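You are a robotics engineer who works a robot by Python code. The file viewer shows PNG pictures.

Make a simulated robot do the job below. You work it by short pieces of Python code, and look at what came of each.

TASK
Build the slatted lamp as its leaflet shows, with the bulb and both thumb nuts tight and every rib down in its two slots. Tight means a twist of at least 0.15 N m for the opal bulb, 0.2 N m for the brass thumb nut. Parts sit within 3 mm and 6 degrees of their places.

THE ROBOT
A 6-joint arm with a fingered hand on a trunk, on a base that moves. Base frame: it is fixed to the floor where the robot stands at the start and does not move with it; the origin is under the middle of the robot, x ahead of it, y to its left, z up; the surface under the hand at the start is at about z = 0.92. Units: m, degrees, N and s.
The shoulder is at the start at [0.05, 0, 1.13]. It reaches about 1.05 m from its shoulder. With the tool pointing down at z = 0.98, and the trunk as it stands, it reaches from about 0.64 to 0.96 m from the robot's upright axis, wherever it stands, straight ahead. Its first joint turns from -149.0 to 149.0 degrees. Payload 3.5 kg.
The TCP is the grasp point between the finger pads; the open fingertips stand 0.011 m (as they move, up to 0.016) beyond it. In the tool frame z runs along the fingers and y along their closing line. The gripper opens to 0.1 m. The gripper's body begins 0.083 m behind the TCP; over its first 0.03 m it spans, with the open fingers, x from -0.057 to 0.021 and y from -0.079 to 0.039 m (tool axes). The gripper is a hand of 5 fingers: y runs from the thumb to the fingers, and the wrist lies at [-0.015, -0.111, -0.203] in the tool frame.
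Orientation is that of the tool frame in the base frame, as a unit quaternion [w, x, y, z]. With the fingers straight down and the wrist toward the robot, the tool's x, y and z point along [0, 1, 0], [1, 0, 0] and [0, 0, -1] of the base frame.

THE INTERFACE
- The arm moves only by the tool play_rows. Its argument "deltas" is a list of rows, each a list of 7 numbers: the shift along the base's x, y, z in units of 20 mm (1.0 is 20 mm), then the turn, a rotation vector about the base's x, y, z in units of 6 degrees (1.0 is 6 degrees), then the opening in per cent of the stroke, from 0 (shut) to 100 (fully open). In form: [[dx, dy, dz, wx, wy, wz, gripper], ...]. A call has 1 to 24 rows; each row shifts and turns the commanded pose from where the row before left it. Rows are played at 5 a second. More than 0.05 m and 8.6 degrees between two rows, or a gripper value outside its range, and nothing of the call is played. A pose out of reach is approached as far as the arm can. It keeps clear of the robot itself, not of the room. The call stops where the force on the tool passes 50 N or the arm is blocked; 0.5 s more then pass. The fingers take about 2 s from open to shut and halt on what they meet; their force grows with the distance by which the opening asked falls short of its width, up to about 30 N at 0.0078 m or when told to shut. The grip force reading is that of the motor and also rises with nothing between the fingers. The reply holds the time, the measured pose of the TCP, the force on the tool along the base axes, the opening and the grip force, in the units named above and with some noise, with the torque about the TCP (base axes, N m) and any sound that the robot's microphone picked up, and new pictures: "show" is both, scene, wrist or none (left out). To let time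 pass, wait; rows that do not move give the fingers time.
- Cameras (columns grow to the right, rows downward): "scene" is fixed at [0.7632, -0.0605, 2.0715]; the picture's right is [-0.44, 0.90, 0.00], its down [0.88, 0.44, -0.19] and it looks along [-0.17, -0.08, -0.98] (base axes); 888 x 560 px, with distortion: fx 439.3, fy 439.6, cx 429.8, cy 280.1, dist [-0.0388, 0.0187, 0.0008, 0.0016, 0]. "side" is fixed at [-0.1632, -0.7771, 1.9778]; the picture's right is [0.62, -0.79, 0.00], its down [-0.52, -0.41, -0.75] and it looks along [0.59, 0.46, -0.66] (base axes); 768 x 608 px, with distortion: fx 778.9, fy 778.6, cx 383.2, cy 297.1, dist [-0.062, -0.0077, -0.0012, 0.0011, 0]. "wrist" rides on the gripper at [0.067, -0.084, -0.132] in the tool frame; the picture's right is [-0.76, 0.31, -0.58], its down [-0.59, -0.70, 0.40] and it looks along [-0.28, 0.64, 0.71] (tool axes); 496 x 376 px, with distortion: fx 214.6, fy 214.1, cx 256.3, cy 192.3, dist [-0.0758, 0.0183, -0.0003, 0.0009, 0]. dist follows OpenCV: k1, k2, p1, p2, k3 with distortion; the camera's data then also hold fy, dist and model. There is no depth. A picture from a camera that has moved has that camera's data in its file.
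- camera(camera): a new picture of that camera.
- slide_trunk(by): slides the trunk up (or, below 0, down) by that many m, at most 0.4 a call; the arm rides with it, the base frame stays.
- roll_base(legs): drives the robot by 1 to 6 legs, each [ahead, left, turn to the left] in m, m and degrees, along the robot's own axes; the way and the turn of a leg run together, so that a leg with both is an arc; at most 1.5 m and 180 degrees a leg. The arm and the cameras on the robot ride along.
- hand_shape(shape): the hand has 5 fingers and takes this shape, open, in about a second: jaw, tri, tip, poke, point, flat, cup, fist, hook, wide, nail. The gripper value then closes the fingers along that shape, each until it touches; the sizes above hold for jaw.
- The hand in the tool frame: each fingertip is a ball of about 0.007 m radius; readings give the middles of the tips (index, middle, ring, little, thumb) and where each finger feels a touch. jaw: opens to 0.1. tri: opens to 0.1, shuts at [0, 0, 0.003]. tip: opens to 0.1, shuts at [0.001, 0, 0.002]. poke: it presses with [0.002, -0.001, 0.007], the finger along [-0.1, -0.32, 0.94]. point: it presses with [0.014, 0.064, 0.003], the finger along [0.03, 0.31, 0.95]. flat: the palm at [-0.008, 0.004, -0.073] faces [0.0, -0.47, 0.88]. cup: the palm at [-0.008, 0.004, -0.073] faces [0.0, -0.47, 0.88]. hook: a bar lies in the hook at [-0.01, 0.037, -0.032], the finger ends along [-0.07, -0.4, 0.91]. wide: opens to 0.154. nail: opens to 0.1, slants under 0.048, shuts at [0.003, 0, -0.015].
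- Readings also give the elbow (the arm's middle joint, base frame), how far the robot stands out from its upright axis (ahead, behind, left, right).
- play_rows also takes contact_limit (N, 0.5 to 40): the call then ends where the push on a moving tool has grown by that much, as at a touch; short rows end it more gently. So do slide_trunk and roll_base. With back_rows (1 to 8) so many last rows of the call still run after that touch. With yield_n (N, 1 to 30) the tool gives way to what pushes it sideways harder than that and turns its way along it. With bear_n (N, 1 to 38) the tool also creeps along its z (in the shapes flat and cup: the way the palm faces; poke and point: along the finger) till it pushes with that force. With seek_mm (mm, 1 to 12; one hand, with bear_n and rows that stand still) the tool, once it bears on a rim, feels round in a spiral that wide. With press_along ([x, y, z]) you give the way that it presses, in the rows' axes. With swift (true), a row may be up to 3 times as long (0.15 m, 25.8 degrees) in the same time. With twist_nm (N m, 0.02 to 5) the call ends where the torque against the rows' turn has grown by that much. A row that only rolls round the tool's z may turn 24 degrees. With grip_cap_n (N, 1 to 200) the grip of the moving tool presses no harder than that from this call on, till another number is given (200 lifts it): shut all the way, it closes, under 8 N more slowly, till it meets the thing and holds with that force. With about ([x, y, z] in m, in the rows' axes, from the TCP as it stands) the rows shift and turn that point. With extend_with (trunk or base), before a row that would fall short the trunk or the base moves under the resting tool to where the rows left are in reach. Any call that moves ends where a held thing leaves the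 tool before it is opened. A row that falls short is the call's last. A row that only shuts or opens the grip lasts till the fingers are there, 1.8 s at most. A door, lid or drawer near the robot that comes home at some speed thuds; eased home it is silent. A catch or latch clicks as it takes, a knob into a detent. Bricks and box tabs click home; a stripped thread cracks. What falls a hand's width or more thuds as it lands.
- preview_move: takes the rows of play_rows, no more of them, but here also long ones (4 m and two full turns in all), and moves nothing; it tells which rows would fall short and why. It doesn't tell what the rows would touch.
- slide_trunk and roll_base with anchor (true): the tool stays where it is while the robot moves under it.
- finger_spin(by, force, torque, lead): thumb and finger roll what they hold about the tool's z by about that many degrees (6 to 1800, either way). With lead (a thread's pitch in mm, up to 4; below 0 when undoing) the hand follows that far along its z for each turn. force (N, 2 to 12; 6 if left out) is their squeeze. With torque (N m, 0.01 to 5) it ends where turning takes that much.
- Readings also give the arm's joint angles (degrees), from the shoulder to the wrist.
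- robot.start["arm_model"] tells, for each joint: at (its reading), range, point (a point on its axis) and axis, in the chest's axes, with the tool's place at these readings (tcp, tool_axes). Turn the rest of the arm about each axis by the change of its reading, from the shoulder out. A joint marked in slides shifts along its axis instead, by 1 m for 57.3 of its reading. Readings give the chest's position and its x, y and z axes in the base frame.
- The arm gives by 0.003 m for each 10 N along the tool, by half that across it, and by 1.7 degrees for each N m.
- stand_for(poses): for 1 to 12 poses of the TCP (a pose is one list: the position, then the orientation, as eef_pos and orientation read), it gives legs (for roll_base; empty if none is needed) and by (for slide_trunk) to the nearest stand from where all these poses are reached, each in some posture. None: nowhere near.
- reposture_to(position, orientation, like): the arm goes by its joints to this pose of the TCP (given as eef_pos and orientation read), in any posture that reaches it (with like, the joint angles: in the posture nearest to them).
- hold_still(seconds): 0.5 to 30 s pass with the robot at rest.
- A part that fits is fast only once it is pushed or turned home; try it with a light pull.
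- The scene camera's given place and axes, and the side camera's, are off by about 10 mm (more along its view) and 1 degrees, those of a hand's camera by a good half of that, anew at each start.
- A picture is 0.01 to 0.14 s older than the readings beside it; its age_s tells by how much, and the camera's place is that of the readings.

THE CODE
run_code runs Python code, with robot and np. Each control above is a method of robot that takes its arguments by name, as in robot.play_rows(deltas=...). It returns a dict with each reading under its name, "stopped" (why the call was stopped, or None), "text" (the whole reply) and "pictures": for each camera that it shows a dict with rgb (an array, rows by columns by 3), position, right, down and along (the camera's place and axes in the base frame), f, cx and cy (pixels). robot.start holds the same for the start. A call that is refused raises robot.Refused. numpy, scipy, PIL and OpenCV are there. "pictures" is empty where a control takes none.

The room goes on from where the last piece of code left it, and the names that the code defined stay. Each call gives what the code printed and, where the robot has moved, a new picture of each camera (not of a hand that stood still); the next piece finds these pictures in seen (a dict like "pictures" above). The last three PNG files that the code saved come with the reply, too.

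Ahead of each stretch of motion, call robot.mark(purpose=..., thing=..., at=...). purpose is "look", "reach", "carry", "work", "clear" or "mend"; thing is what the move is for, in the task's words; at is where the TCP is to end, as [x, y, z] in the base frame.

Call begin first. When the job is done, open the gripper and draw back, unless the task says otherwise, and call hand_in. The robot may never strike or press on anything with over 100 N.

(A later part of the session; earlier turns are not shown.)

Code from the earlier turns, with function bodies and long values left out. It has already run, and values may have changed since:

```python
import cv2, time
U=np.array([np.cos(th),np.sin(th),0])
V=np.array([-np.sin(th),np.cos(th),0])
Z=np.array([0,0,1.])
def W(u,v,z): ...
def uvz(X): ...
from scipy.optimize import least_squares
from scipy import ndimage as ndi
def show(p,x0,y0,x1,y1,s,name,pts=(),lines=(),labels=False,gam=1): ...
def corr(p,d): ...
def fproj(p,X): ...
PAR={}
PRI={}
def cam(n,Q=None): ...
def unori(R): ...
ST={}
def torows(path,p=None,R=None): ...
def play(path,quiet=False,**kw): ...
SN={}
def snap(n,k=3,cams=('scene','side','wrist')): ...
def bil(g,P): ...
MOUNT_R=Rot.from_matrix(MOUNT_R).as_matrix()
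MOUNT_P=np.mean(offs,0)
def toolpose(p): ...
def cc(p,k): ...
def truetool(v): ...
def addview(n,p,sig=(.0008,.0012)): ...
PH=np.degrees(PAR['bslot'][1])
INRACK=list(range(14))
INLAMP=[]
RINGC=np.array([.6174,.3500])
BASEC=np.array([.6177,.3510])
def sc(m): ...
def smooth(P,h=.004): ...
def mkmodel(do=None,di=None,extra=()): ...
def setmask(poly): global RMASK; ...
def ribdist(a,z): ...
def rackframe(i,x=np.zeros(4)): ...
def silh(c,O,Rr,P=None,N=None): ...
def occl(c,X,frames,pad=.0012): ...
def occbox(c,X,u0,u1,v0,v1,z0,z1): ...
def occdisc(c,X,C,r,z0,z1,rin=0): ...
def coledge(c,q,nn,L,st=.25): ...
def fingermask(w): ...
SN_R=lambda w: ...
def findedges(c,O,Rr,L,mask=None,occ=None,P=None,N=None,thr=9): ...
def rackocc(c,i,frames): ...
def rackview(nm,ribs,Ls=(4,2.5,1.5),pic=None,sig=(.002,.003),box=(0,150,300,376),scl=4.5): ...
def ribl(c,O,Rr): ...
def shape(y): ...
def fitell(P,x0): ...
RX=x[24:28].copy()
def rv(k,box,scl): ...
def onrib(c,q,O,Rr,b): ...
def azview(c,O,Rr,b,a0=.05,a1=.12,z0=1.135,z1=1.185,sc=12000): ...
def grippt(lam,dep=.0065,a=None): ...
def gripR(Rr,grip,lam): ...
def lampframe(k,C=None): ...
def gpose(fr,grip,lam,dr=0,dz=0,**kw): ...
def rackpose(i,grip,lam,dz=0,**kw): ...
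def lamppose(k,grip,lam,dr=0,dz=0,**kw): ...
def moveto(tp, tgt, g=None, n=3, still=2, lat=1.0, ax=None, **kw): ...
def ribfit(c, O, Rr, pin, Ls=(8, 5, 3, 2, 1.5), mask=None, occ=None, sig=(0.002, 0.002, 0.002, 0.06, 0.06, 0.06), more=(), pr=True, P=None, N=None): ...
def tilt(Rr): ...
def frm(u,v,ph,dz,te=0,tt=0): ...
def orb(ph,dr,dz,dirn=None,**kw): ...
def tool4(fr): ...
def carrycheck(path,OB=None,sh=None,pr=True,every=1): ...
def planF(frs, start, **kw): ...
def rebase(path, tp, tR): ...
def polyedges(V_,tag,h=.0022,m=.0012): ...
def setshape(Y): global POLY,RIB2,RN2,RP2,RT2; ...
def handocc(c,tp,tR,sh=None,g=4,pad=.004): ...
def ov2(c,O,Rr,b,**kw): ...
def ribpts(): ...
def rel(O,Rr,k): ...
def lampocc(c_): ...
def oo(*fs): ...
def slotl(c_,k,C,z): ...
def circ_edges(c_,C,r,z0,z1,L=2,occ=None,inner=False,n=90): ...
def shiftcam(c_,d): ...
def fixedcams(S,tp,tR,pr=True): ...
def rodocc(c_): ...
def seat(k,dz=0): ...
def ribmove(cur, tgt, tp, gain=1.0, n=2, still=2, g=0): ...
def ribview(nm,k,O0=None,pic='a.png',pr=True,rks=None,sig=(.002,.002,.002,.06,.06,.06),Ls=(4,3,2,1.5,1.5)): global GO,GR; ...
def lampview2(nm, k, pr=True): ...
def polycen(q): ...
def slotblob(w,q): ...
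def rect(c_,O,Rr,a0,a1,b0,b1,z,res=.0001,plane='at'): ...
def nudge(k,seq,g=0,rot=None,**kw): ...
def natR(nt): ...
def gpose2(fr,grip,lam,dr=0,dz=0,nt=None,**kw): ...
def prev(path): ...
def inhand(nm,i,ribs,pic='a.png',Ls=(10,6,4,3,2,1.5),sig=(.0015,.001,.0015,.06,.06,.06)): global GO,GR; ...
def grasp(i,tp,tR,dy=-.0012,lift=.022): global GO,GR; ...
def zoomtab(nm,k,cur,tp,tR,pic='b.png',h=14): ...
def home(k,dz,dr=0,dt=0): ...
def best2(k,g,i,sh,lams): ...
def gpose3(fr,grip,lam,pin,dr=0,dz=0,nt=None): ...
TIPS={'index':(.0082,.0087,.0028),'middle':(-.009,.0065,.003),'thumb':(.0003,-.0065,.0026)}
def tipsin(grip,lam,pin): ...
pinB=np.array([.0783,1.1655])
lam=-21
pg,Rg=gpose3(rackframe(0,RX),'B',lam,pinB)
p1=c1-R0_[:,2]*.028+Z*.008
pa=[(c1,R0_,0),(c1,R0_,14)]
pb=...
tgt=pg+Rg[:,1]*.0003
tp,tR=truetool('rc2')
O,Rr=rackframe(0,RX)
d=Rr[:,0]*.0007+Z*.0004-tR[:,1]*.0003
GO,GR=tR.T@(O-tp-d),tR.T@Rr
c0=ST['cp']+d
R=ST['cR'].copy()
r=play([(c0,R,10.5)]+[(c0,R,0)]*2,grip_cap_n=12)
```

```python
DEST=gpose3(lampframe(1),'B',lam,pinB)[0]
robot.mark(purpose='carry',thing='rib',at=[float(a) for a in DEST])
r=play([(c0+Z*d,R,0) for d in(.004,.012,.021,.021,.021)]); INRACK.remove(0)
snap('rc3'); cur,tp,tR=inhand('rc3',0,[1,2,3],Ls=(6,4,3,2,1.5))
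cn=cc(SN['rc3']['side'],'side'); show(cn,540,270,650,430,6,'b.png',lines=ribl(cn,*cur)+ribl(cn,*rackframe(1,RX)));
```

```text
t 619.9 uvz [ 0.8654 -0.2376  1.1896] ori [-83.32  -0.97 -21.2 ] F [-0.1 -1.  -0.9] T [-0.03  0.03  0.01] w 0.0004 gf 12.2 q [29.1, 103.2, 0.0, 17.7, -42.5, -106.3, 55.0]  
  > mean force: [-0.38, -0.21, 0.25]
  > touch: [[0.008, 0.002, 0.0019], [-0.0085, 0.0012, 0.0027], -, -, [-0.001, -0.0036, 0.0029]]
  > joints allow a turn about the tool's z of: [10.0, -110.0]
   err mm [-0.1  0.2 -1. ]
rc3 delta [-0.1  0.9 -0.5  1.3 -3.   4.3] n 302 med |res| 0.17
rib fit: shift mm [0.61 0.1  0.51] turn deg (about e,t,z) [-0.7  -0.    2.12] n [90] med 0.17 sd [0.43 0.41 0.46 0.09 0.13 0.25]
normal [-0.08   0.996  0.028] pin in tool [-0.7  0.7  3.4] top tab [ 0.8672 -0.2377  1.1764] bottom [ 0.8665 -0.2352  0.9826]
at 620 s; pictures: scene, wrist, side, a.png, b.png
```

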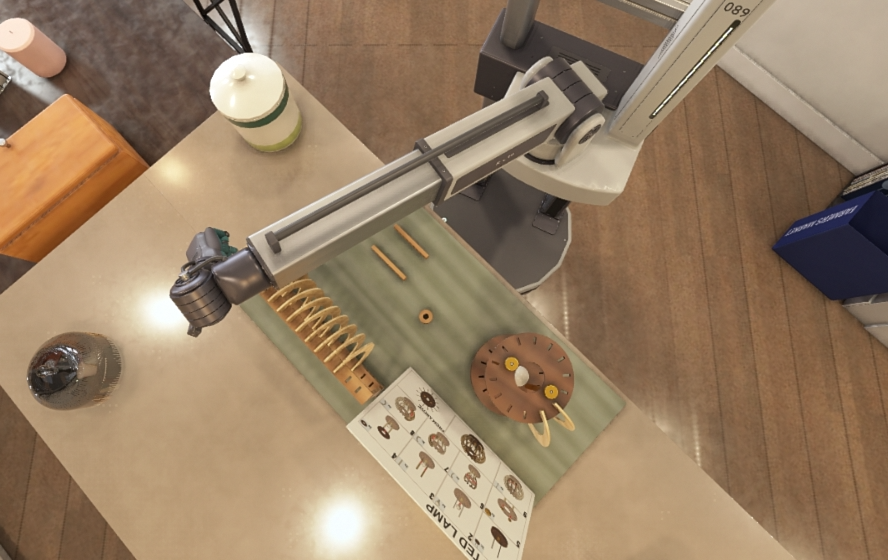

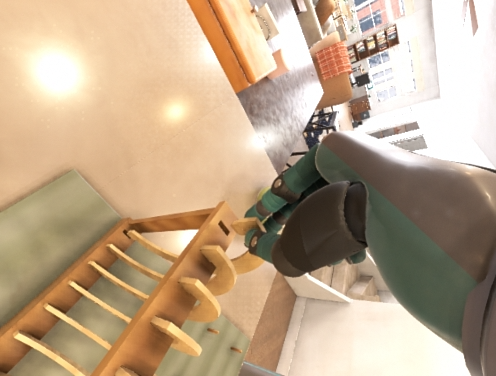

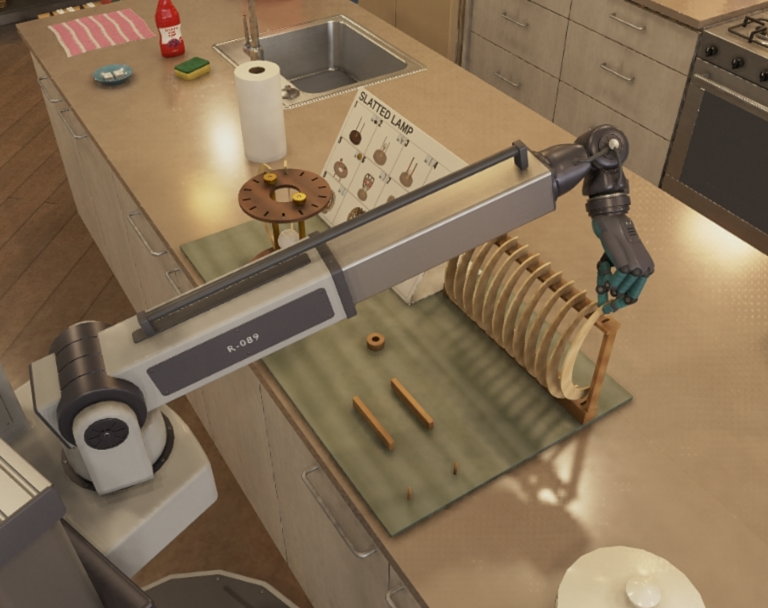

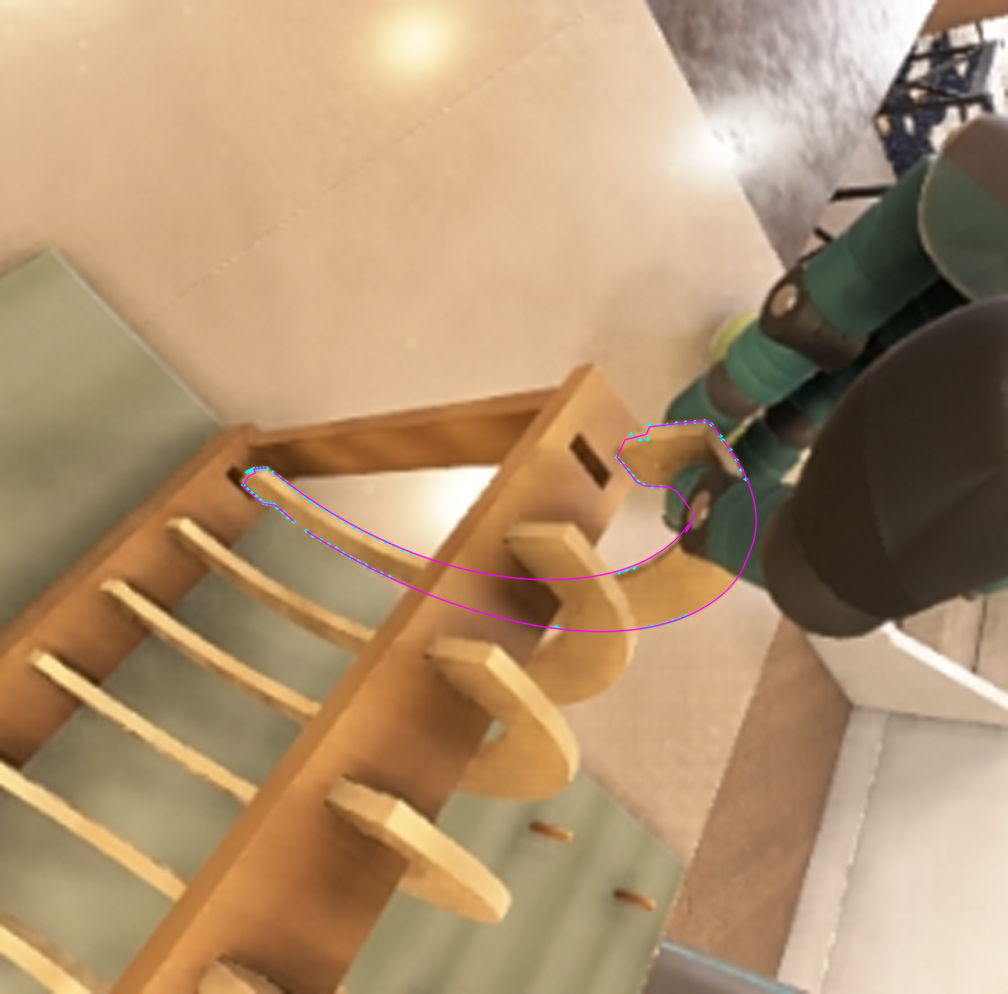

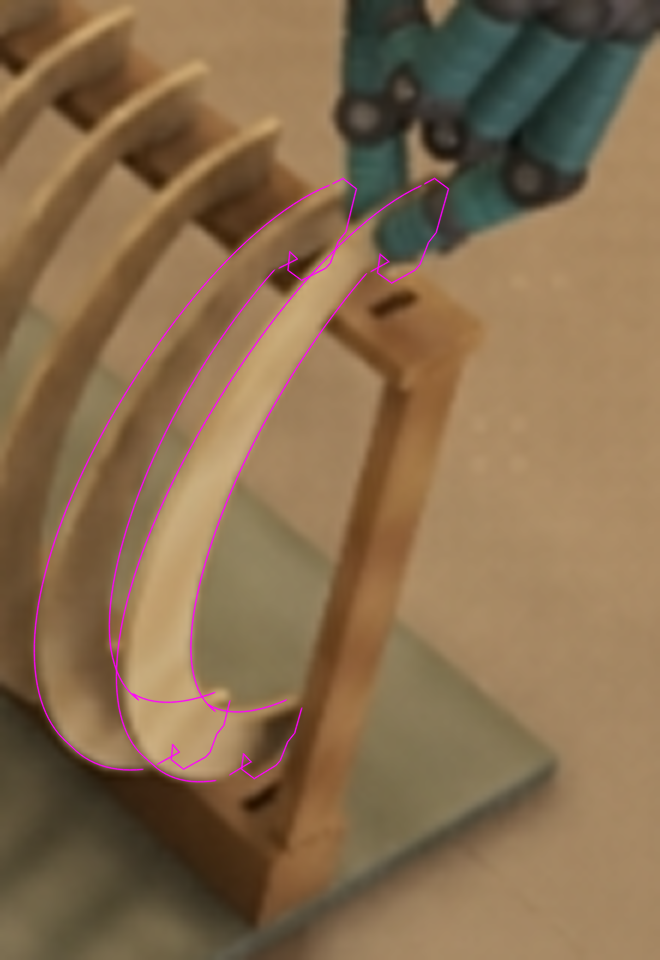

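```python
phi=PH+360/14
frs=[frm(.83,-.238,181,.023),frm(.775,-.232,190,.028),frm(.72,-.12,222,.03),frm(.68,.08,272,.028),frm(.675,.21,305,.026),orb(325,.034,.025,332),orb(355,.024,.024,360),orb(360+phi-14,.018,.023,360+phi-10),orb(360+phi-2,.009,.021,360+phi-1),orb(phi,.002,.018),seat(1,.014)]
path=planF(frs,cur); print(len(path),carrycheck(path))
p,R,_=path[-1]; cw=dict(SN['rc3']['wrist']); cw['position']=p+R@MOUNT_P; Rc=(R@MOUNT_R).T; cw['right'],cw['down'],cw['along']=Rc; cw['rgb']=np.full((376,496,3),200,np.uint8); print(uvz(cw['position']))
circ=lambda C,r,z:np.array([W(C[0]+r*np.cos(a),C[1]+r*np.sin(a),z) for a in np.linspace(0,2*np.pi,60)])
show(cw,0,0,496,376,2,'a.png',lines=ribl(cw,*seat(1,.014))+[fproj(cw,circ(RINGC,r,1.1547)) for r in(.0875,.03)]+[fproj(cw,circ(BASEC,.095,.9615))]+[slotl(cw,k,C,z) for k in range(14) for C,z in((RINGC,1.1547),(BASEC,.9615))]);
show(SN['rc3']['wrist'],215,200,280,250,16,'b.png');
```

```text
[ 0.844 -0.237  1.19 ] [-84.  -0. -21.] [ 8. 44.] [(7, 'rib', 'rackframe'), (21, 'rib', 'slats'), (19, 'thumb', 'ribs')]
[ 0.804 -0.236  1.193] [-82.  -0. -21.] [ 9. 85.] [(23, 'rib', 'ribs'), (24, 'rib', 'slats'), (40, 'thumb', 'ribs')]
[ 0.771 -0.232  1.196] [-75.  -0. -21.] [ 13. 132.] [(27, 'rib', 'ribs'), (28, 'rib', 'slats'), (64, 'thumb', 'ribs')]
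[ 0.752 -0.216  1.197] [-67.  -0. -21.] [ 16. 163.] [(28, 'rib', 'slats'), (37, 'rib', 'ribs'), (75, 'index', 'ribs')]
[ 0.738 -0.19   1.198] [-60.  -0. -21.] [ 19. 131.] [(29, 'rib', 'slats'), (50, 'rib', 'ribs'), (85, 'index', 'ribs')]
[ 0.728 -0.159  1.198] [-52.  -0. -21.] [ 21. 103.] [(29, 'rib', 'slats'), (61, 'rib', 'ribs'), (92, 'index', 'ribs')]
[ 0.719 -0.129  1.198] [-45.  -0. -21.] [23. 78.] [(29, 'rib', 'slats'), (70, 'rib', 'ribs'), (98, 'index', 'ribs')]
[ 0.711 -0.101  1.198] [-37.  -0. -21.] [26. 56.] [(29, 'rib', 'slats'), (78, 'rib', 'ribs'), (103, 'index', 'ribs')]
[ 0.703 -0.072  1.198] [-30.  -0. -21.] [27. 36.] [(29, 'rib', 'slats'), (87, 'rib', 'ribs'), (108, 'index', 'ribs')]
[ 0.696 -0.042  1.198] [-23.  -0. -21.] [26. 18.] [(29, 'rib', 'slats'), (95, 'rib', 'ribs'), (114, 'index', 'ribs')]
[ 0.69  -0.012  1.198] [-15.  -0. -21.] [25.  4.] [(29, 'rib', 'slats'), (103, 'rib', 'ribs'), (119, 'index', 'ribs')]
[0.685 0.018 1.197] [ -8.  -0. -21.] [25. -8.] [(28, 'rib', 'slats'), (109, 'rib', 'ribs'), (123, 'index', 'ribs')]
[0.681 0.049 1.197] [ -0.  -0. -21.] [ 24. -16.] [(28, 'rib', 'slats'), (112, 'rib', 'ribs'), (127, 'index', 'ribs')]
[0.679 0.079 1.196] [  7.  -0. -21.] [ 24. -21.] [(27, 'rib', 'slats'), (106, 'rib', 'ribs'), (129, 'index', 'ribs')]
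[0.678 0.109 1.196] [ 15.  -0. -21.] [ 24. -22.] [(27, 'rib', 'slats'), (98, 'rib', 'ribs'), (135, 'index', 'ribs')]
[0.677 0.14  1.196] [ 22.  -0. -21.] [ 24. -21.] [(27, 'rib', 'slats'), (90, 'rib', 'ribs'), (126, 'index', 'lamp')]
[0.676 0.17  1.195] [ 30.  -0. -21.] [ 24. -18.] [(26, 'rib', 'slats'), (85, 'rib', 'lamp'), (99, 'index', 'lamp')]
[0.676 0.198 1.195] [ 37.  -0. -21.] [ 25. -13.] [(26, 'rib', 'slats'), (60, 'rib', 'lamp'), (76, 'index', 'lamp')]
[0.679 0.223 1.194] [ 45.  -0. -21.] [25. -4.] [(25, 'rib', 'slats'), (39, 'rib', 'lamp'), (57, 'index', 'lamp')]
[0.689 0.247 1.194] [ 52.  -0. -21.] [26. 12.] [(25, 'rib', 'slats'), (26, 'rib', 'lamp'), (45, 'index', 'lamp')]
[0.7   0.269 1.194] [ 60.  -0. -21.] [27. 31.] [(19, 'rib', 'lamp'), (25, 'rib', 'slats'), (39, 'index', 'lamp')]
[0.708 0.288 1.193] [ 67.  -0. -21.] [28. 47.] [(15, 'rib', 'lamp'), (24, 'rib', 'slats'), (35, 'index', 'lamp')]
[0.712 0.304 1.193] [ 75.  -0. -21.] [20. 62.] [(14, 'rib', 'lamp'), (24, 'rib', 'slats'), (33, 'index', 'lamp')]
[0.715 0.318 1.193] [ 82.  -0. -21.] [14. 77.] [(13, 'rib', 'lamp'), (24, 'rib', 'slats'), (31, 'index', 'lamp')]
[0.717 0.332 1.193] [ 90.  -0. -21.] [ 9. 92.] [(13, 'rib', 'lamp'), (24, 'rib', 'slats'), (31, 'index', 'lamp')]
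[0.718 0.345 1.192] [ 97.  -0. -21.] [  6. 108.] [(13, 'rib', 'lamp'), (23, 'rib', 'slats'), (30, 'index', 'lamp')]
[0.716 0.359 1.192] [105.  -0. -21.] [  5. 123.] [(13, 'rib', 'lamp'), (23, 'rib', 'slats'), (29, 'index', 'lamp')]
[0.712 0.372 1.192] [112.  -0. -21.] [  4. 137.] [(12, 'rib', 'lamp'), (23, 'rib', 'slats'), (29, 'index', 'lamp')]
[0.706 0.383 1.191] [120.  -0. -21.] [  5. 151.] [(12, 'rib', 'lamp'), (23, 'rib', 'slats'), (28, 'index', 'lamp')]
[0.695 0.395 1.19 ] [127.  -0. -21.] [  6. 160.] [(11, 'rib', 'lamp'), (21, 'rib', 'slats'), (26, 'index', 'lamp')]
[0.682 0.394 1.186] [130.  -0. -21.] [  7. 153.] [(6, 'rib', 'lamp'), (17, 'rib', 'slats'), (18, 'index', 'lampribs')]
[0.681 0.393 1.182] [130.   0. -22.] [  8. 150.] [(3, 'rib', 'lamp'), (13, 'rib', 'slats'), (15, 'index', 'lampribs')]
32 (array([  4.1, -22.2]), (0.0030739926625287907, 'rib', 'lamp'), (0.015419268302320259, 'index', 'lampribs'))
[0.6491 0.2574 1.2814]
at 620 s; pictures: a.png, b.png
```

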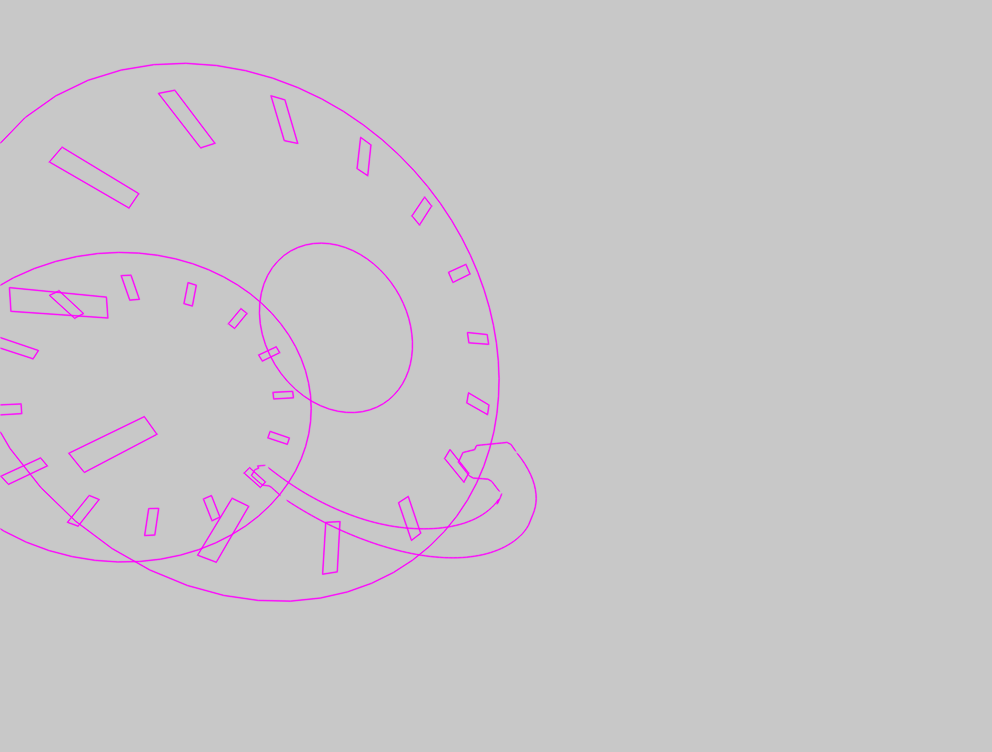

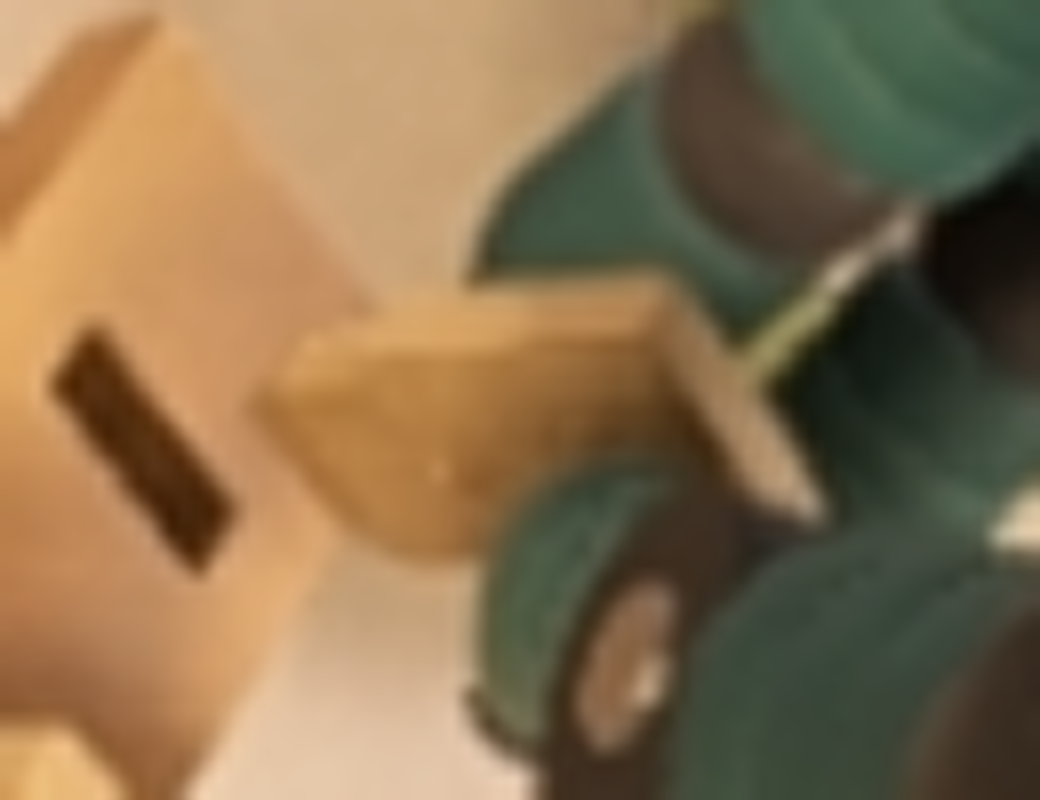

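```python
fa=[frm(.83,-.238,181,.023),frm(.778,-.232,190,.027),frm(.738,-.12,222,.028),frm(.722,.06,270,.028),frm(.715,.15,292,.027)]
fb=[frm(.708,.235,315,.026),orb(333,.034,.025,342),orb(360,.026,.024,365),orb(360+phi-13,.018,.023,360+phi-9),orb(360+phi-2,.009,.021,360+phi-1),orb(phi,.002,.018),seat(1,.014)]
pa=planF(fa,cur); pb=planF(fb,fa[-1]); print(len(pa),carrycheck(pa,pr=False),len(pb),carrycheck(pb,pr=False))
p=rebase(pa,tp,tR); out=robot.preview_move(deltas=torows(p)); print(out['text'][:100])
if out['text'].startswith('every row'):
    r=play(p); snap('rc4'); cur,tp,tR=inhand('rc4',0,[],Ls=(5,3,2,1.5,1.5))
```

```text
18 (array([ 8.2, 10.1]), (0.006996082323035679, 'rib', 'rackframe'), (0.01869406788525593, 'thumb', 'ribs')) 16 (array([ 4.1, 11.5]), (0.0030739926625288063, 'rib', 'lamp'), (0.015419268302320356, 'index', 'lampribs'))
every row is in reach
fingertips at the last pose, as now bent (base frame): [[0.731, -0.088, 1.191]
t 624.7 uvz [0.7174 0.1447 1.1941] ori [ 26.37   0.31 -21.83] F [ 0.1 -0.1 -0.2] T [0.02 0.01 0.  ] w 0.0002 gf 12.0 q [1.1, 111.8, 0.0, 0.7, -12.3, -71.3, -16.3]  
  > touch: [[0.0074, 0.0014, 0.0018], [-0.0091, 0.0017, 0.0044], -, -, [-0.0007, -0.0029, 0.0033]]
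  > joints allow a turn about the tool's z of: [110.0, -40.0]
   err mm [ 0.1 -1.1 -2.4]
rib fit: shift mm [ 0.05 -0.32  0.04] turn deg (about e,t,z) [-0.15  0.35  2.53] n [133] med 0.12 sd [0.45 0.41 0.43 0.08 0.14 0.14]
normal [-0.038  0.999  0.015] pin in tool [-0.7  0.4  3.4] top tab [0.7168 0.1494 1.1819] bottom [0.7177 0.1496 0.9881]
at 625 s; pictures: scene, wrist, side, a.png
```

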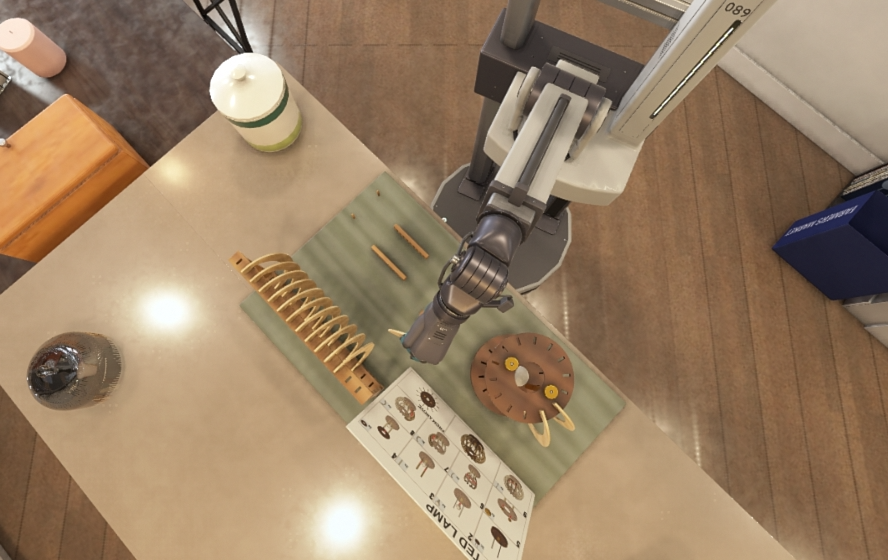

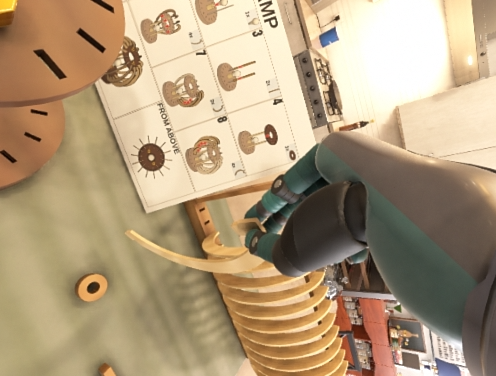

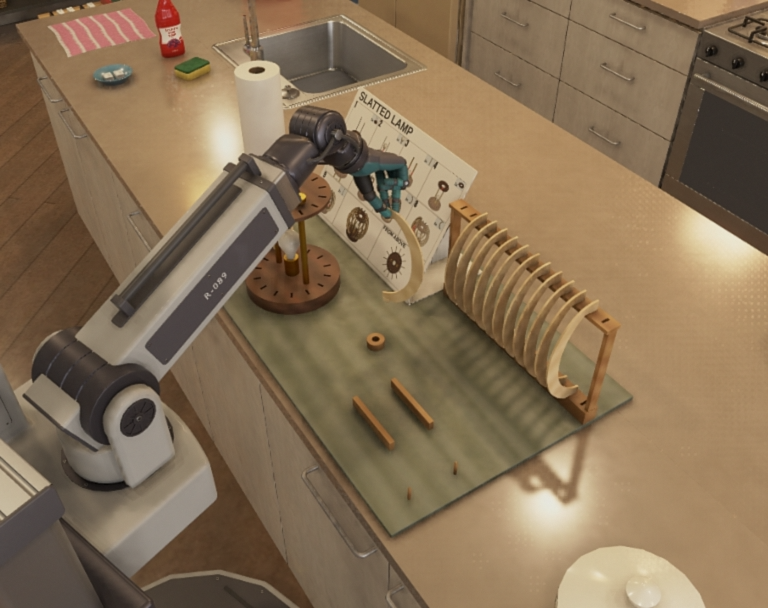

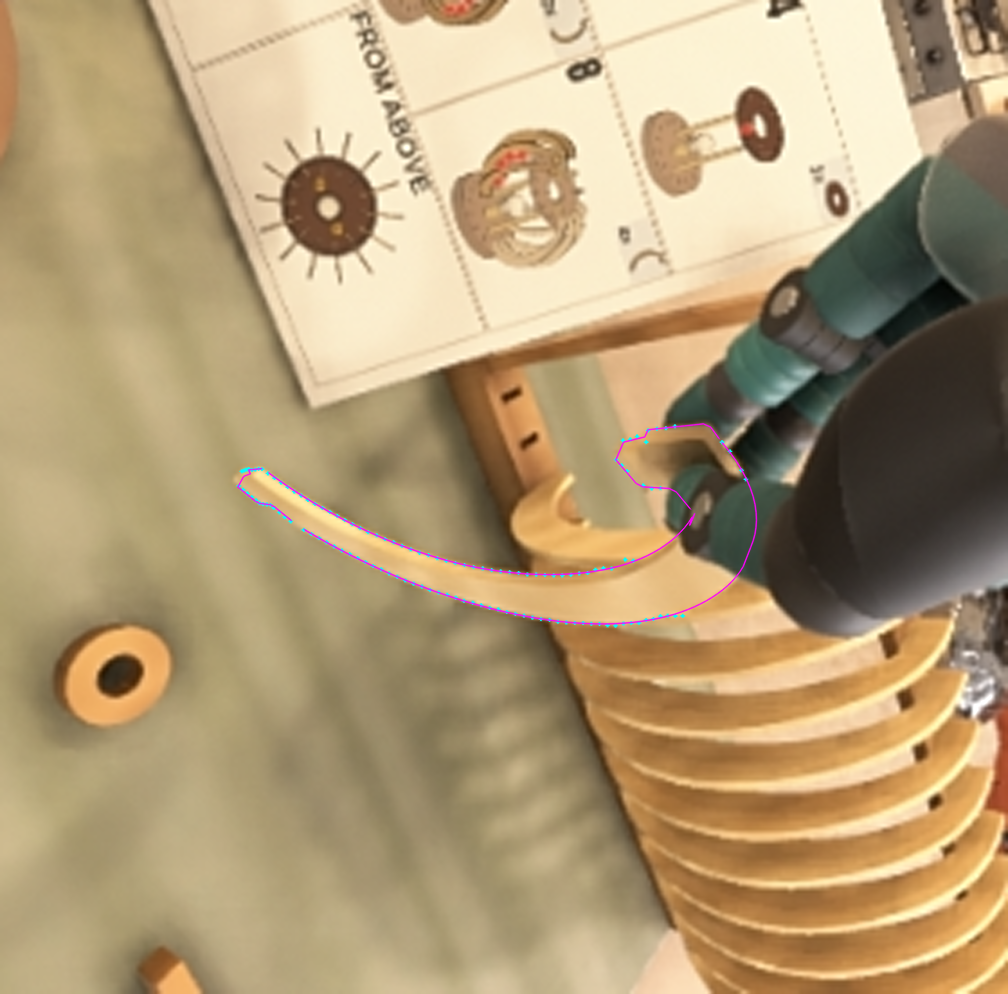

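```python
print(ST['r']['fingertips'])
pb=planF(fb,cur); print(len(pb),carrycheck(pb,pr=False))
p=[(a+np.array([0,0,.0005]),b,g) for a,b,g in pb]; p+=[p[-1]]*2
out=robot.preview_move(deltas=torows(p)); print(out['text'][:100])
if out['text'].startswith('every row'):
    r=play(p); snap('rc5'); cur,tp,tR=ribview('rc5',1)
```

```text
[[0.0086, 0.0056, 0.0017], [-0.0092, 0.0056, 0.0033], [-0.0238, -0.0205, -0.0551], [-0.0328, -0.0162, -0.0637], [-0.0004, -0.0075, 0.0026]]
16 (array([ 4.7, 12.5]), (0.0030739926625289087, 'rib', 'lamp'), (0.015137991843496595, 'index', 'lampribs'))
every row is in reach
fingertips at the last pose, as now bent (base frame): [[0.763, 0.154, 1.177],
t 628.5 uvz [0.6802 0.3927 1.1796] ori [127.13   0.21 -22.1 ] F [-0.7 -0.8 -0.2] T [ 0.01  0.03 -0.01] w 0.0002 gf 11.7 q [-6.2, 105.7, 0.0, 8.2, 40.9, -92.1, -102.8]  
  > mean force: [0.2, -0.36, -0.25]
  > touch: [[0.0076, 0.0013, 0.0015], [-0.0086, 0.0009, 0.0048], -, -, [-0.0009, -0.0032, 0.0018]]
  > joints allow a turn about the tool's z of: [230.0, -50.0]
   err mm [-0.  -0.6 -3.3]
rc5 delta [ 0.  -1.   0.5 -1.3 -2.3  7.4] slots [100, 107, 108] rms 0.51 ring pts 64 med 0.20
rib fit: shift mm [-1.04 -0.41  0.48] turn deg (about e,t,z) [-0.15  0.11  0.19] n [32, 81, 49] med 0.27 sd [0.65 0.42 0.65 0.11 0.41 0.37]
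bottom (r,t,z) mm [ 1.5  -1.34 13.51]  top [ 0.27 -0.49 14.1 ]  rot (e,t,z) [-0.06 -0.6   0.5 ]
at 629 s; pictures: scene, wrist, side, a.png
```

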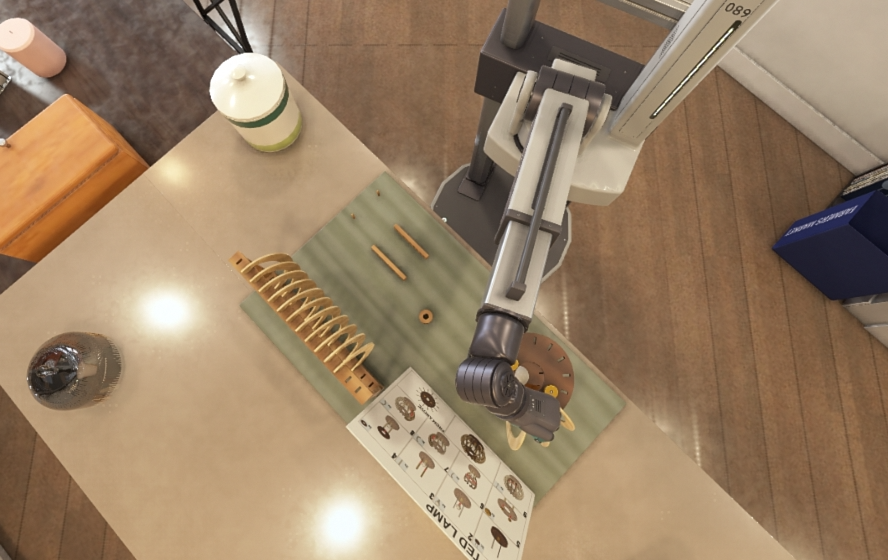

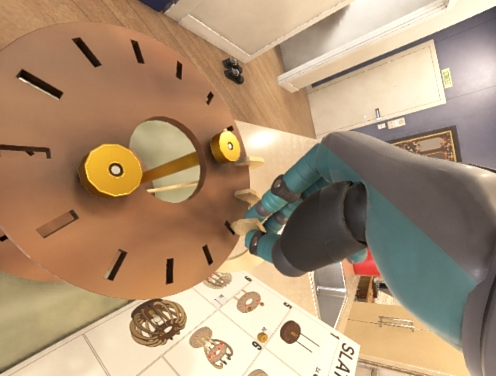

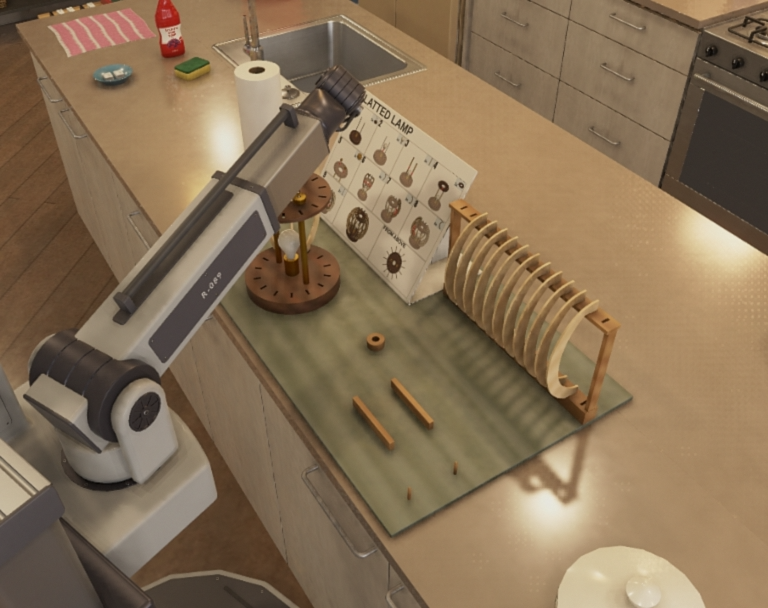

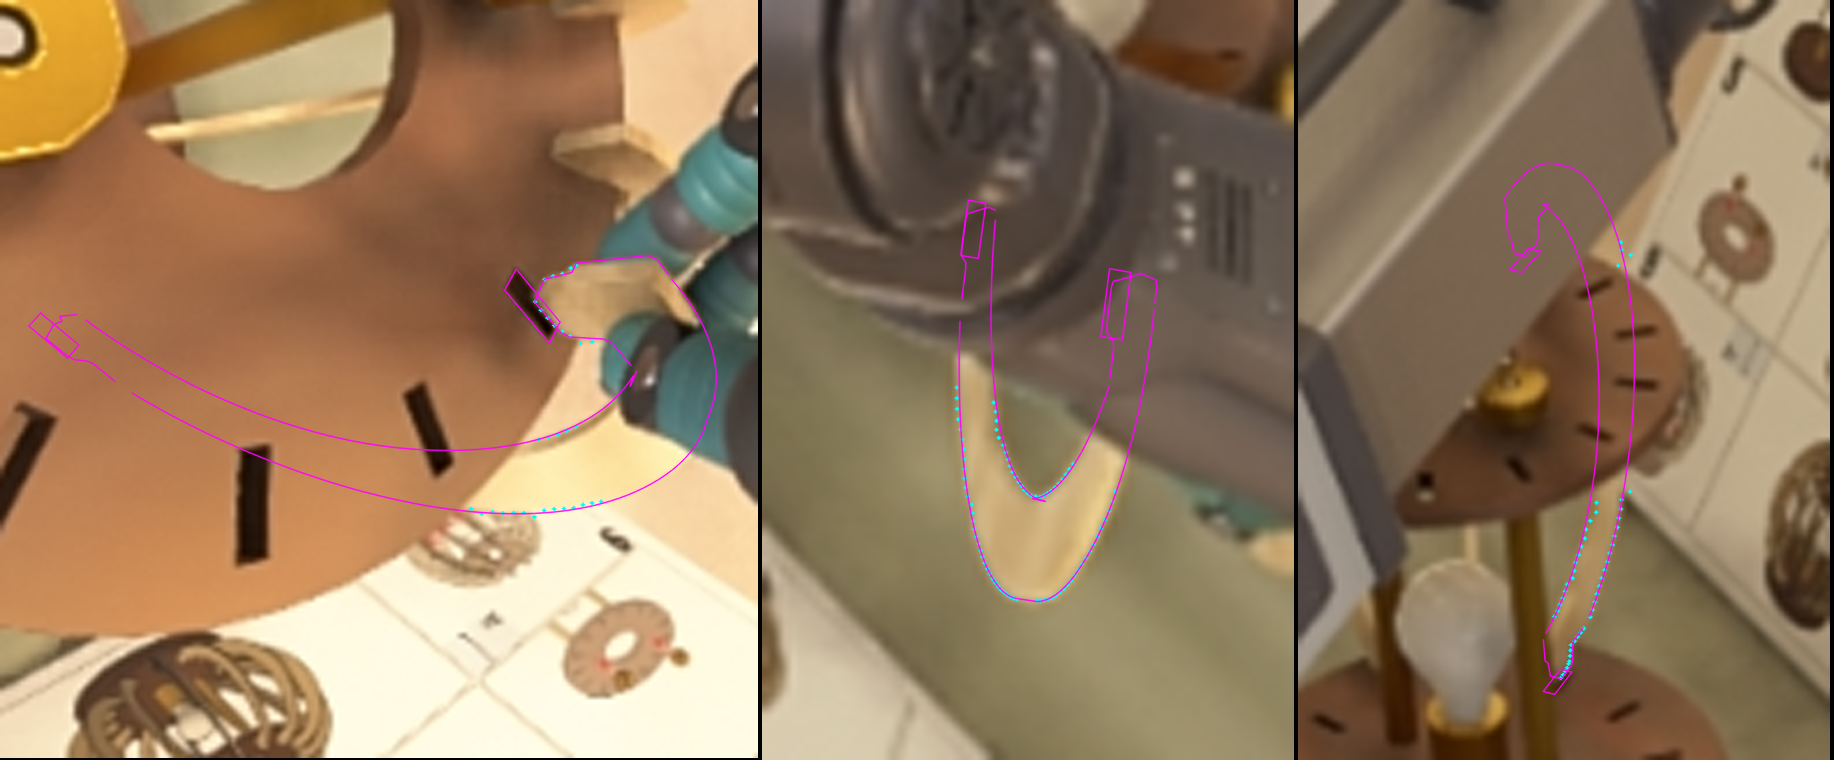

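```python
LM=np.r_[RINGC,1.1547,0,0,PH,BASEC,PH,.0025,.00765,.073]   # ring u,v,z,tilt u,tilt v,phase; base u,v,phase; half width, half length, radius
def discpt(lm,ring,xy,dz=0):
    ph=np.radians(lm[5] if ring else lm[8]); c_,s_=np.cos(ph),np.sin(ph); u=xy[:,0]*c_-xy[:,1]*s_; v=xy[:,0]*s_+xy[:,1]*c_
    P=np.c_[lm[0]+u,lm[1]+v,lm[2]+lm[3]*u+lm[4]*v+dz] if ring else np.c_[lm[6]+u,lm[7]+v,.9615+0*u+dz]
    return P@np.array([U,V,Z])
SE=[]
for k in range(14):
    for s_ in(-1,1):
        for a in(-.65,-.33,0,.33,.65): SE.append((k,a,s_,1,0))
        for b in(-.3,.3): SE.append((k,s_,b,0,1))
SE=np.array(SE,float)
def slotxy(lm,se,d=0):
    a=se[:,0]*2*np.pi/14; r_=lm[11]+se[:,1]*lm[10]+d*se[:,3]; t=se[:,2]*lm[9]+d*se[:,4]; return np.c_[r_*np.cos(a)-t*np.sin(a),r_*np.sin(a)+t*np.cos(a)]
def slotedges(c,lm,ring,hid,L,skip=()):
    X=discpt(lm,ring,slotxy(lm,SE)); q=fproj(c,X); tg=fproj(c,discpt(lm,ring,slotxy(lm,SE,.0005)))-q; nn=np.c_[-tg[:,1],tg[:,0]]; nn/=np.linalg.norm(nn,axis=1)[:,None]+1e-12
    se0=SE.copy(); se0[:,1]*=SE[:,3]; se0[:,2]*=SE[:,4]; wv=((q-fproj(c,discpt(lm,ring,slotxy(lm,se0))))*nn).sum(1); nn*=np.sign(wv)[:,None]; wv=np.abs(wv)
    H,Wd=c['rgb'].shape[:2]; d=(X-c['position'])@c['along']; ok=(d>.03)&(np.abs((X-c['position'])@c['right'])<1.45*d)&(np.abs((X-c['position'])@c['down'])<1.15*d)&(q[:,0]>6)&(q[:,0]<Wd-7)&(q[:,1]>6)&(q[:,1]<H-7)&~np.isin(SE[:,0],skip)&(wv>1.0)
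    ok&=~hid(X); idx=np.where(ok)[0]
    if not len(idx): return idx,q[idx],nn[idx]
    s_=np.arange(-L-1,L+1.01,.25); g=cv2.GaussianBlur(c['rgb'][...,0].astype(np.float32),(0,0),.4); P=q[idx,None,:]+s_[None,:,None]*nn[idx,None,:]; I=ndi.map_coordinates(g,[P[...,1],P[...,0]],order=3,mode='nearest')
    D=(I[:,4:]-I[:,:-4]); sc_=s_[2:-2]; j=np.clip(D.argmax(1),1,D.shape[1]-2); n_=np.arange(len(j)); a,b,e=D[n_,j-1],D[n_,j],D[n_,j+1]; off=sc_[j]+.25*np.clip(.5*(a-e)/(a-2*b+e-1e-9),-1,1)
    good=(b>14)&(np.abs(off)<L); return idx[good],(q[idx]+off[:,None]*nn[idx])[good],nn[idx][good]
def hider(c,nm,k,inl,wrist=True):
    ribs=[lampframe(j) for j in inl]
    if wrist: M=fingermask(SN[nm]['wrist']); tp,tR=toolpose(c); held=HELD.get(nm,[])
    def hid(X,ring):
        o=occl(c,X,ribs+(held if wrist else []),pad=.003)|rodocc(c)(X)
        if wrist: o|=bil(M,np.clip(fproj(c,X),0,[493,373]))>.01
        return o if ring else o|occdisc(c,X,W(*RINGC,0),.091,1.146,1.155)
    return hid
HELD={n:[seat(k,dz)] for n,k,dz in(('ra5',3,.015),('ra8',3,.011),('ra10',3,.009),('ra12',3,0),('rb4',2,.014),('rb6',2,.009),('rb7',2,0),('rc5',1,.0135))}
INL={'ra5':[],'ra8':[],'ra10':[],'ra12':[],'rb4':[3],'rb6':[3],'rb7':[3],'rc5':[3,2],'rc4':[3,2]}
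OBS={}
for nm in INL:
    c=cam(nm); h=hider(c,nm,None,INL[nm]); OBS[nm]=[slotedges(c,LM,ring,lambda X:h(X,ring),2.5,skip=INL[nm]) for ring in(1,0)]; print(nm,[len(o[0]) for o in OBS[nm]])
w=SN['rc5']['wrist']; show(w,0,10,280,310,3.6,'a.png',pts=np.vstack([o[1] for o in OBS['rc5']]),lines=[slotl(cam('rc5'),k,RINGC,1.1547) for k in range(14)]);
```

```text
ra5 [83, 159]
ra8 [79, 153]
ra10 [81, 154]
ra12 [79, 152]
rb4 [78, 138]
rb6 [79, 138]
rb7 [76, 136]
rc5 [141, 0]
rc4 [27, 29]
at 629 s; pictures: a.png
```

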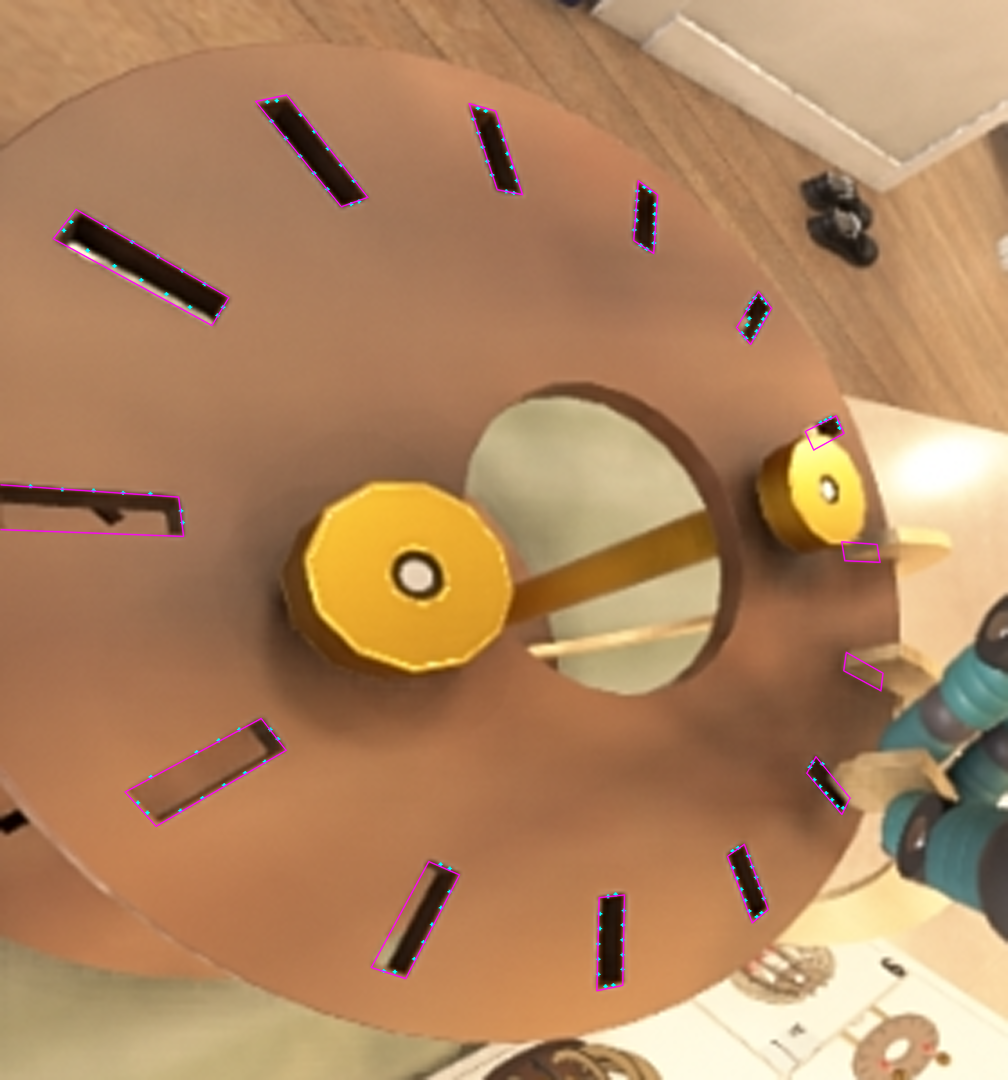

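```python
def dropsee(c,lm,o):
    idx,E,nn=o; se=SE[idx]; a=se[:,0]*2*np.pi/14+np.radians(lm[5]); e=np.c_[np.cos(a),np.sin(a)]; t=np.c_[-np.sin(a),np.cos(a)]; X=discpt(lm,1,slotxy(lm,se)); v=(c['position']-X)@np.array([U,V,Z]).T
    ve,vt=(v[:,:2]*e).sum(1)/v[:,2]*.008,(v[:,:2]*t).sum(1)/v[:,2]*.008; see=(np.abs(vt)<.0056)&(np.abs(ve)<.016); near=np.where(se[:,3]>0,vt*se[:,2]>-.0008,ve*se[:,1]>-.0008)
    k=~(see&near); return idx[k],E[k],nn[k]
names=[n for n in INL if n!='rc4']
for nm in names: OBS[nm][0]=dropsee(cam(nm),LM,OBS[nm][0])
def sres(c,lm,b,obs): return np.concatenate([((fproj(c,discpt(lm,ring,slotxy(lm,SE[o[0]])))-o[1])*o[2]).sum(1)-b if len(o[0]) else [] for ring,o in zip((1,0),obs)])
LMS=np.array([.001,.001,.001,.005,.005,.3,1e-5,1e-5,.01,.0003,.0005,1e-6])
def fb_(y): 
    lm=y[:12]; return np.r_[np.concatenate([sres(corr(SN[n]['wrist'],PAR['wrist']+y[13+6*i:19+6*i]),lm,y[12],OBS[n]) for i,n in enumerate(names)])/.2,(lm-LM)/LMS,y[13:]/np.tile([.0012]*3+[.004]*3,len(names))]
y0=np.r_[LM,0,np.concatenate([PAR['d_'+n] for n in names])]
so=least_squares(fb_,y0,x_scale=np.r_[LMS,.1,np.full(6*len(names),1e-3)],loss='soft_l1'); y=so.x; sd=np.sqrt(np.diag(np.linalg.pinv(so.jac.T@so.jac)))
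np.set_printoptions(precision=5,suppress=True); print(LM); print(y[:13]); print(sd[:13]); np.set_printoptions(precision=4,suppress=True)
for i,n in enumerate(names): e=sres(corr(SN[n]['wrist'],PAR['wrist']+y[13+6*i:19+6*i]),y[:12],y[12],OBS[n]); print(n,(y[13+6*i:19+6*i]*1e3).round(1),(sd[13+6*i:19+6*i]*1e3).round(2),'med %.2f'%np.median(np.abs(e)))
```

```text
[0.6174  0.35    1.1547  0.      0.      9.26    0.6177  0.351   9.26    0.0025  0.00765 0.073  ]
[ 0.6172   0.35154  1.15516 -0.00112  0.00036  9.28966  0.6177   0.351    9.25618  0.00247  0.0076   0.073    0.14814]
[0.00011 0.00023 0.00015 0.0009  0.00085 0.03328 0.00001 0.00001 0.01099 0.00003 0.00002 0.      0.01727]
ra5 [ 0.3 -1.  -0.9 -4.1 -2.8  4.6] [0.24 0.25 0.18 0.7  0.67 0.51] med 0.09
ra8 [ 0.2  0.6 -0.4 -1.9 -1.3  3.3] [0.25 0.25 0.18 0.68 0.67 0.52] med 0.08
ra10 [-0.3  0.3  0.4 -4.  -0.5  2.1] [0.25 0.25 0.19 0.69 0.69 0.52] med 0.09
ra12 [-1.2  0.5  0.1 -2.3  0.6  1.9] [0.25 0.25 0.18 0.69 0.7  0.52] med 0.09
rb4 [-0.5  1.9 -0.6 -4.6 -3.7  1.7] [0.26 0.28 0.2  0.76 0.69 0.53] med 0.08
rb6 [-1.3 -0.4  0.  -4.8  0.5  2.9] [0.24 0.26 0.19 0.73 0.67 0.54] med 0.09
rb7 [-0.5  0.9  0.1 -3.4 -3.1  2.1] [0.25 0.26 0.2  0.74 0.68 0.53] med 0.08
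rc5 [ 1.6 -0.6  1.2 -4.3 -0.9  4.2] [0.23 0.23 0.17 0.93 1.21 0.99] med 0.09
at 629 s; pictures: none, as the robot has not moved
```

```python
LM=y[:12].copy(); EB=y[12]; RINGC=LM[:2].copy(); RZ=LM[2]; PH=(LM[5]+LM[8])/2
for i,n in enumerate(names): PAR['d_'+n]=y[13+6*i:19+6*i]
def lampcam(nm,k,inl=None,pr=True):
    inl=INLAMP if inl is None else inl; w=SN[nm]['wrist']; addview(nm,w,sig=(.0015,.004)); x=np.zeros(6)
    for L in(3.5,2,1.3):
        c=corr(w,PAR['wrist']+x); tp,tR=toolpose(c); HELD[nm]=[(tp+tR@GO,tR@GR)] if k is not None else []; h=hider(c,nm,None,inl)
        ob=[slotedges(c,LM,ring,lambda X:h(X,ring),L,skip=inl) for ring in(1,0)]; ob[0]=dropsee(c,LM,ob[0])
        X,E,nn=circ_edges(c,RINGC,.0875,RZ-.008,RZ,L=L+.5,occ=lambda X:h(X,1)); sg=np.sign(((fproj(c,X)-fproj(c,W(*RINGC,RZ)))*nn).sum(1))
        so=least_squares(lambda y:(lambda c_:np.r_[sres(c_,LM,EB,ob)/.2/max(1,L/2),((fproj(c_,X)-E)*nn).sum(1)/(.8 if L>3 else 1.5),y/PRI['d_'+nm][1]])(corr(w,PAR['wrist']+y)),x,x_scale=1e-3,loss='cauchy'); x=so.x
    PAR['d_'+nm]=x; c=cam(nm); sd=np.sqrt(np.diag(np.linalg.pinv(so.jac.T@so.jac)))
    if pr: print(nm,'delta',(x*1e3).round(1),'sd',(sd*1e3).round(2),'n',[len(o[0]) for o in ob],'med %.2f'%np.median(np.abs(sres(c,LM,EB,ob))))
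    return c
# fixed cameras
def avgpic(nms,kind):
    p=dict(SN[nms[0]][kind]); p['rgb']=np.mean([SN[n][kind]['rgb'].astype(float) for n in nms],0).round().astype(np.uint8); p.pop('lin',None); return p
ps=avgpic(['rc1','rc3'],'side'); c_=cc(ps,'side'); show(c_,225,150,355,320,6,'a.png',lines=[slotl(c_,k,C,z) for k in range(14) for C,z in((RINGC,RZ),(BASEC,.9615))])
pn=avgpic(['ra5','ra8','ra9'],'side'); pc=avgpic(['rb1','rb3','rc1','rc3'],'scene')
c_=cc(pc,'scene'); show(c_,460,320,590,460,7,'b.png',lines=[slotl(c_,k,C,z) for k in range(14) for C,z in((RINGC,RZ),(BASEC,.9615))]+[fproj(c_,circ(BASEC,.095,z)) for z in(.9615,.9316)]);
```

```text
at 629 s; pictures: a.png, b.png
```

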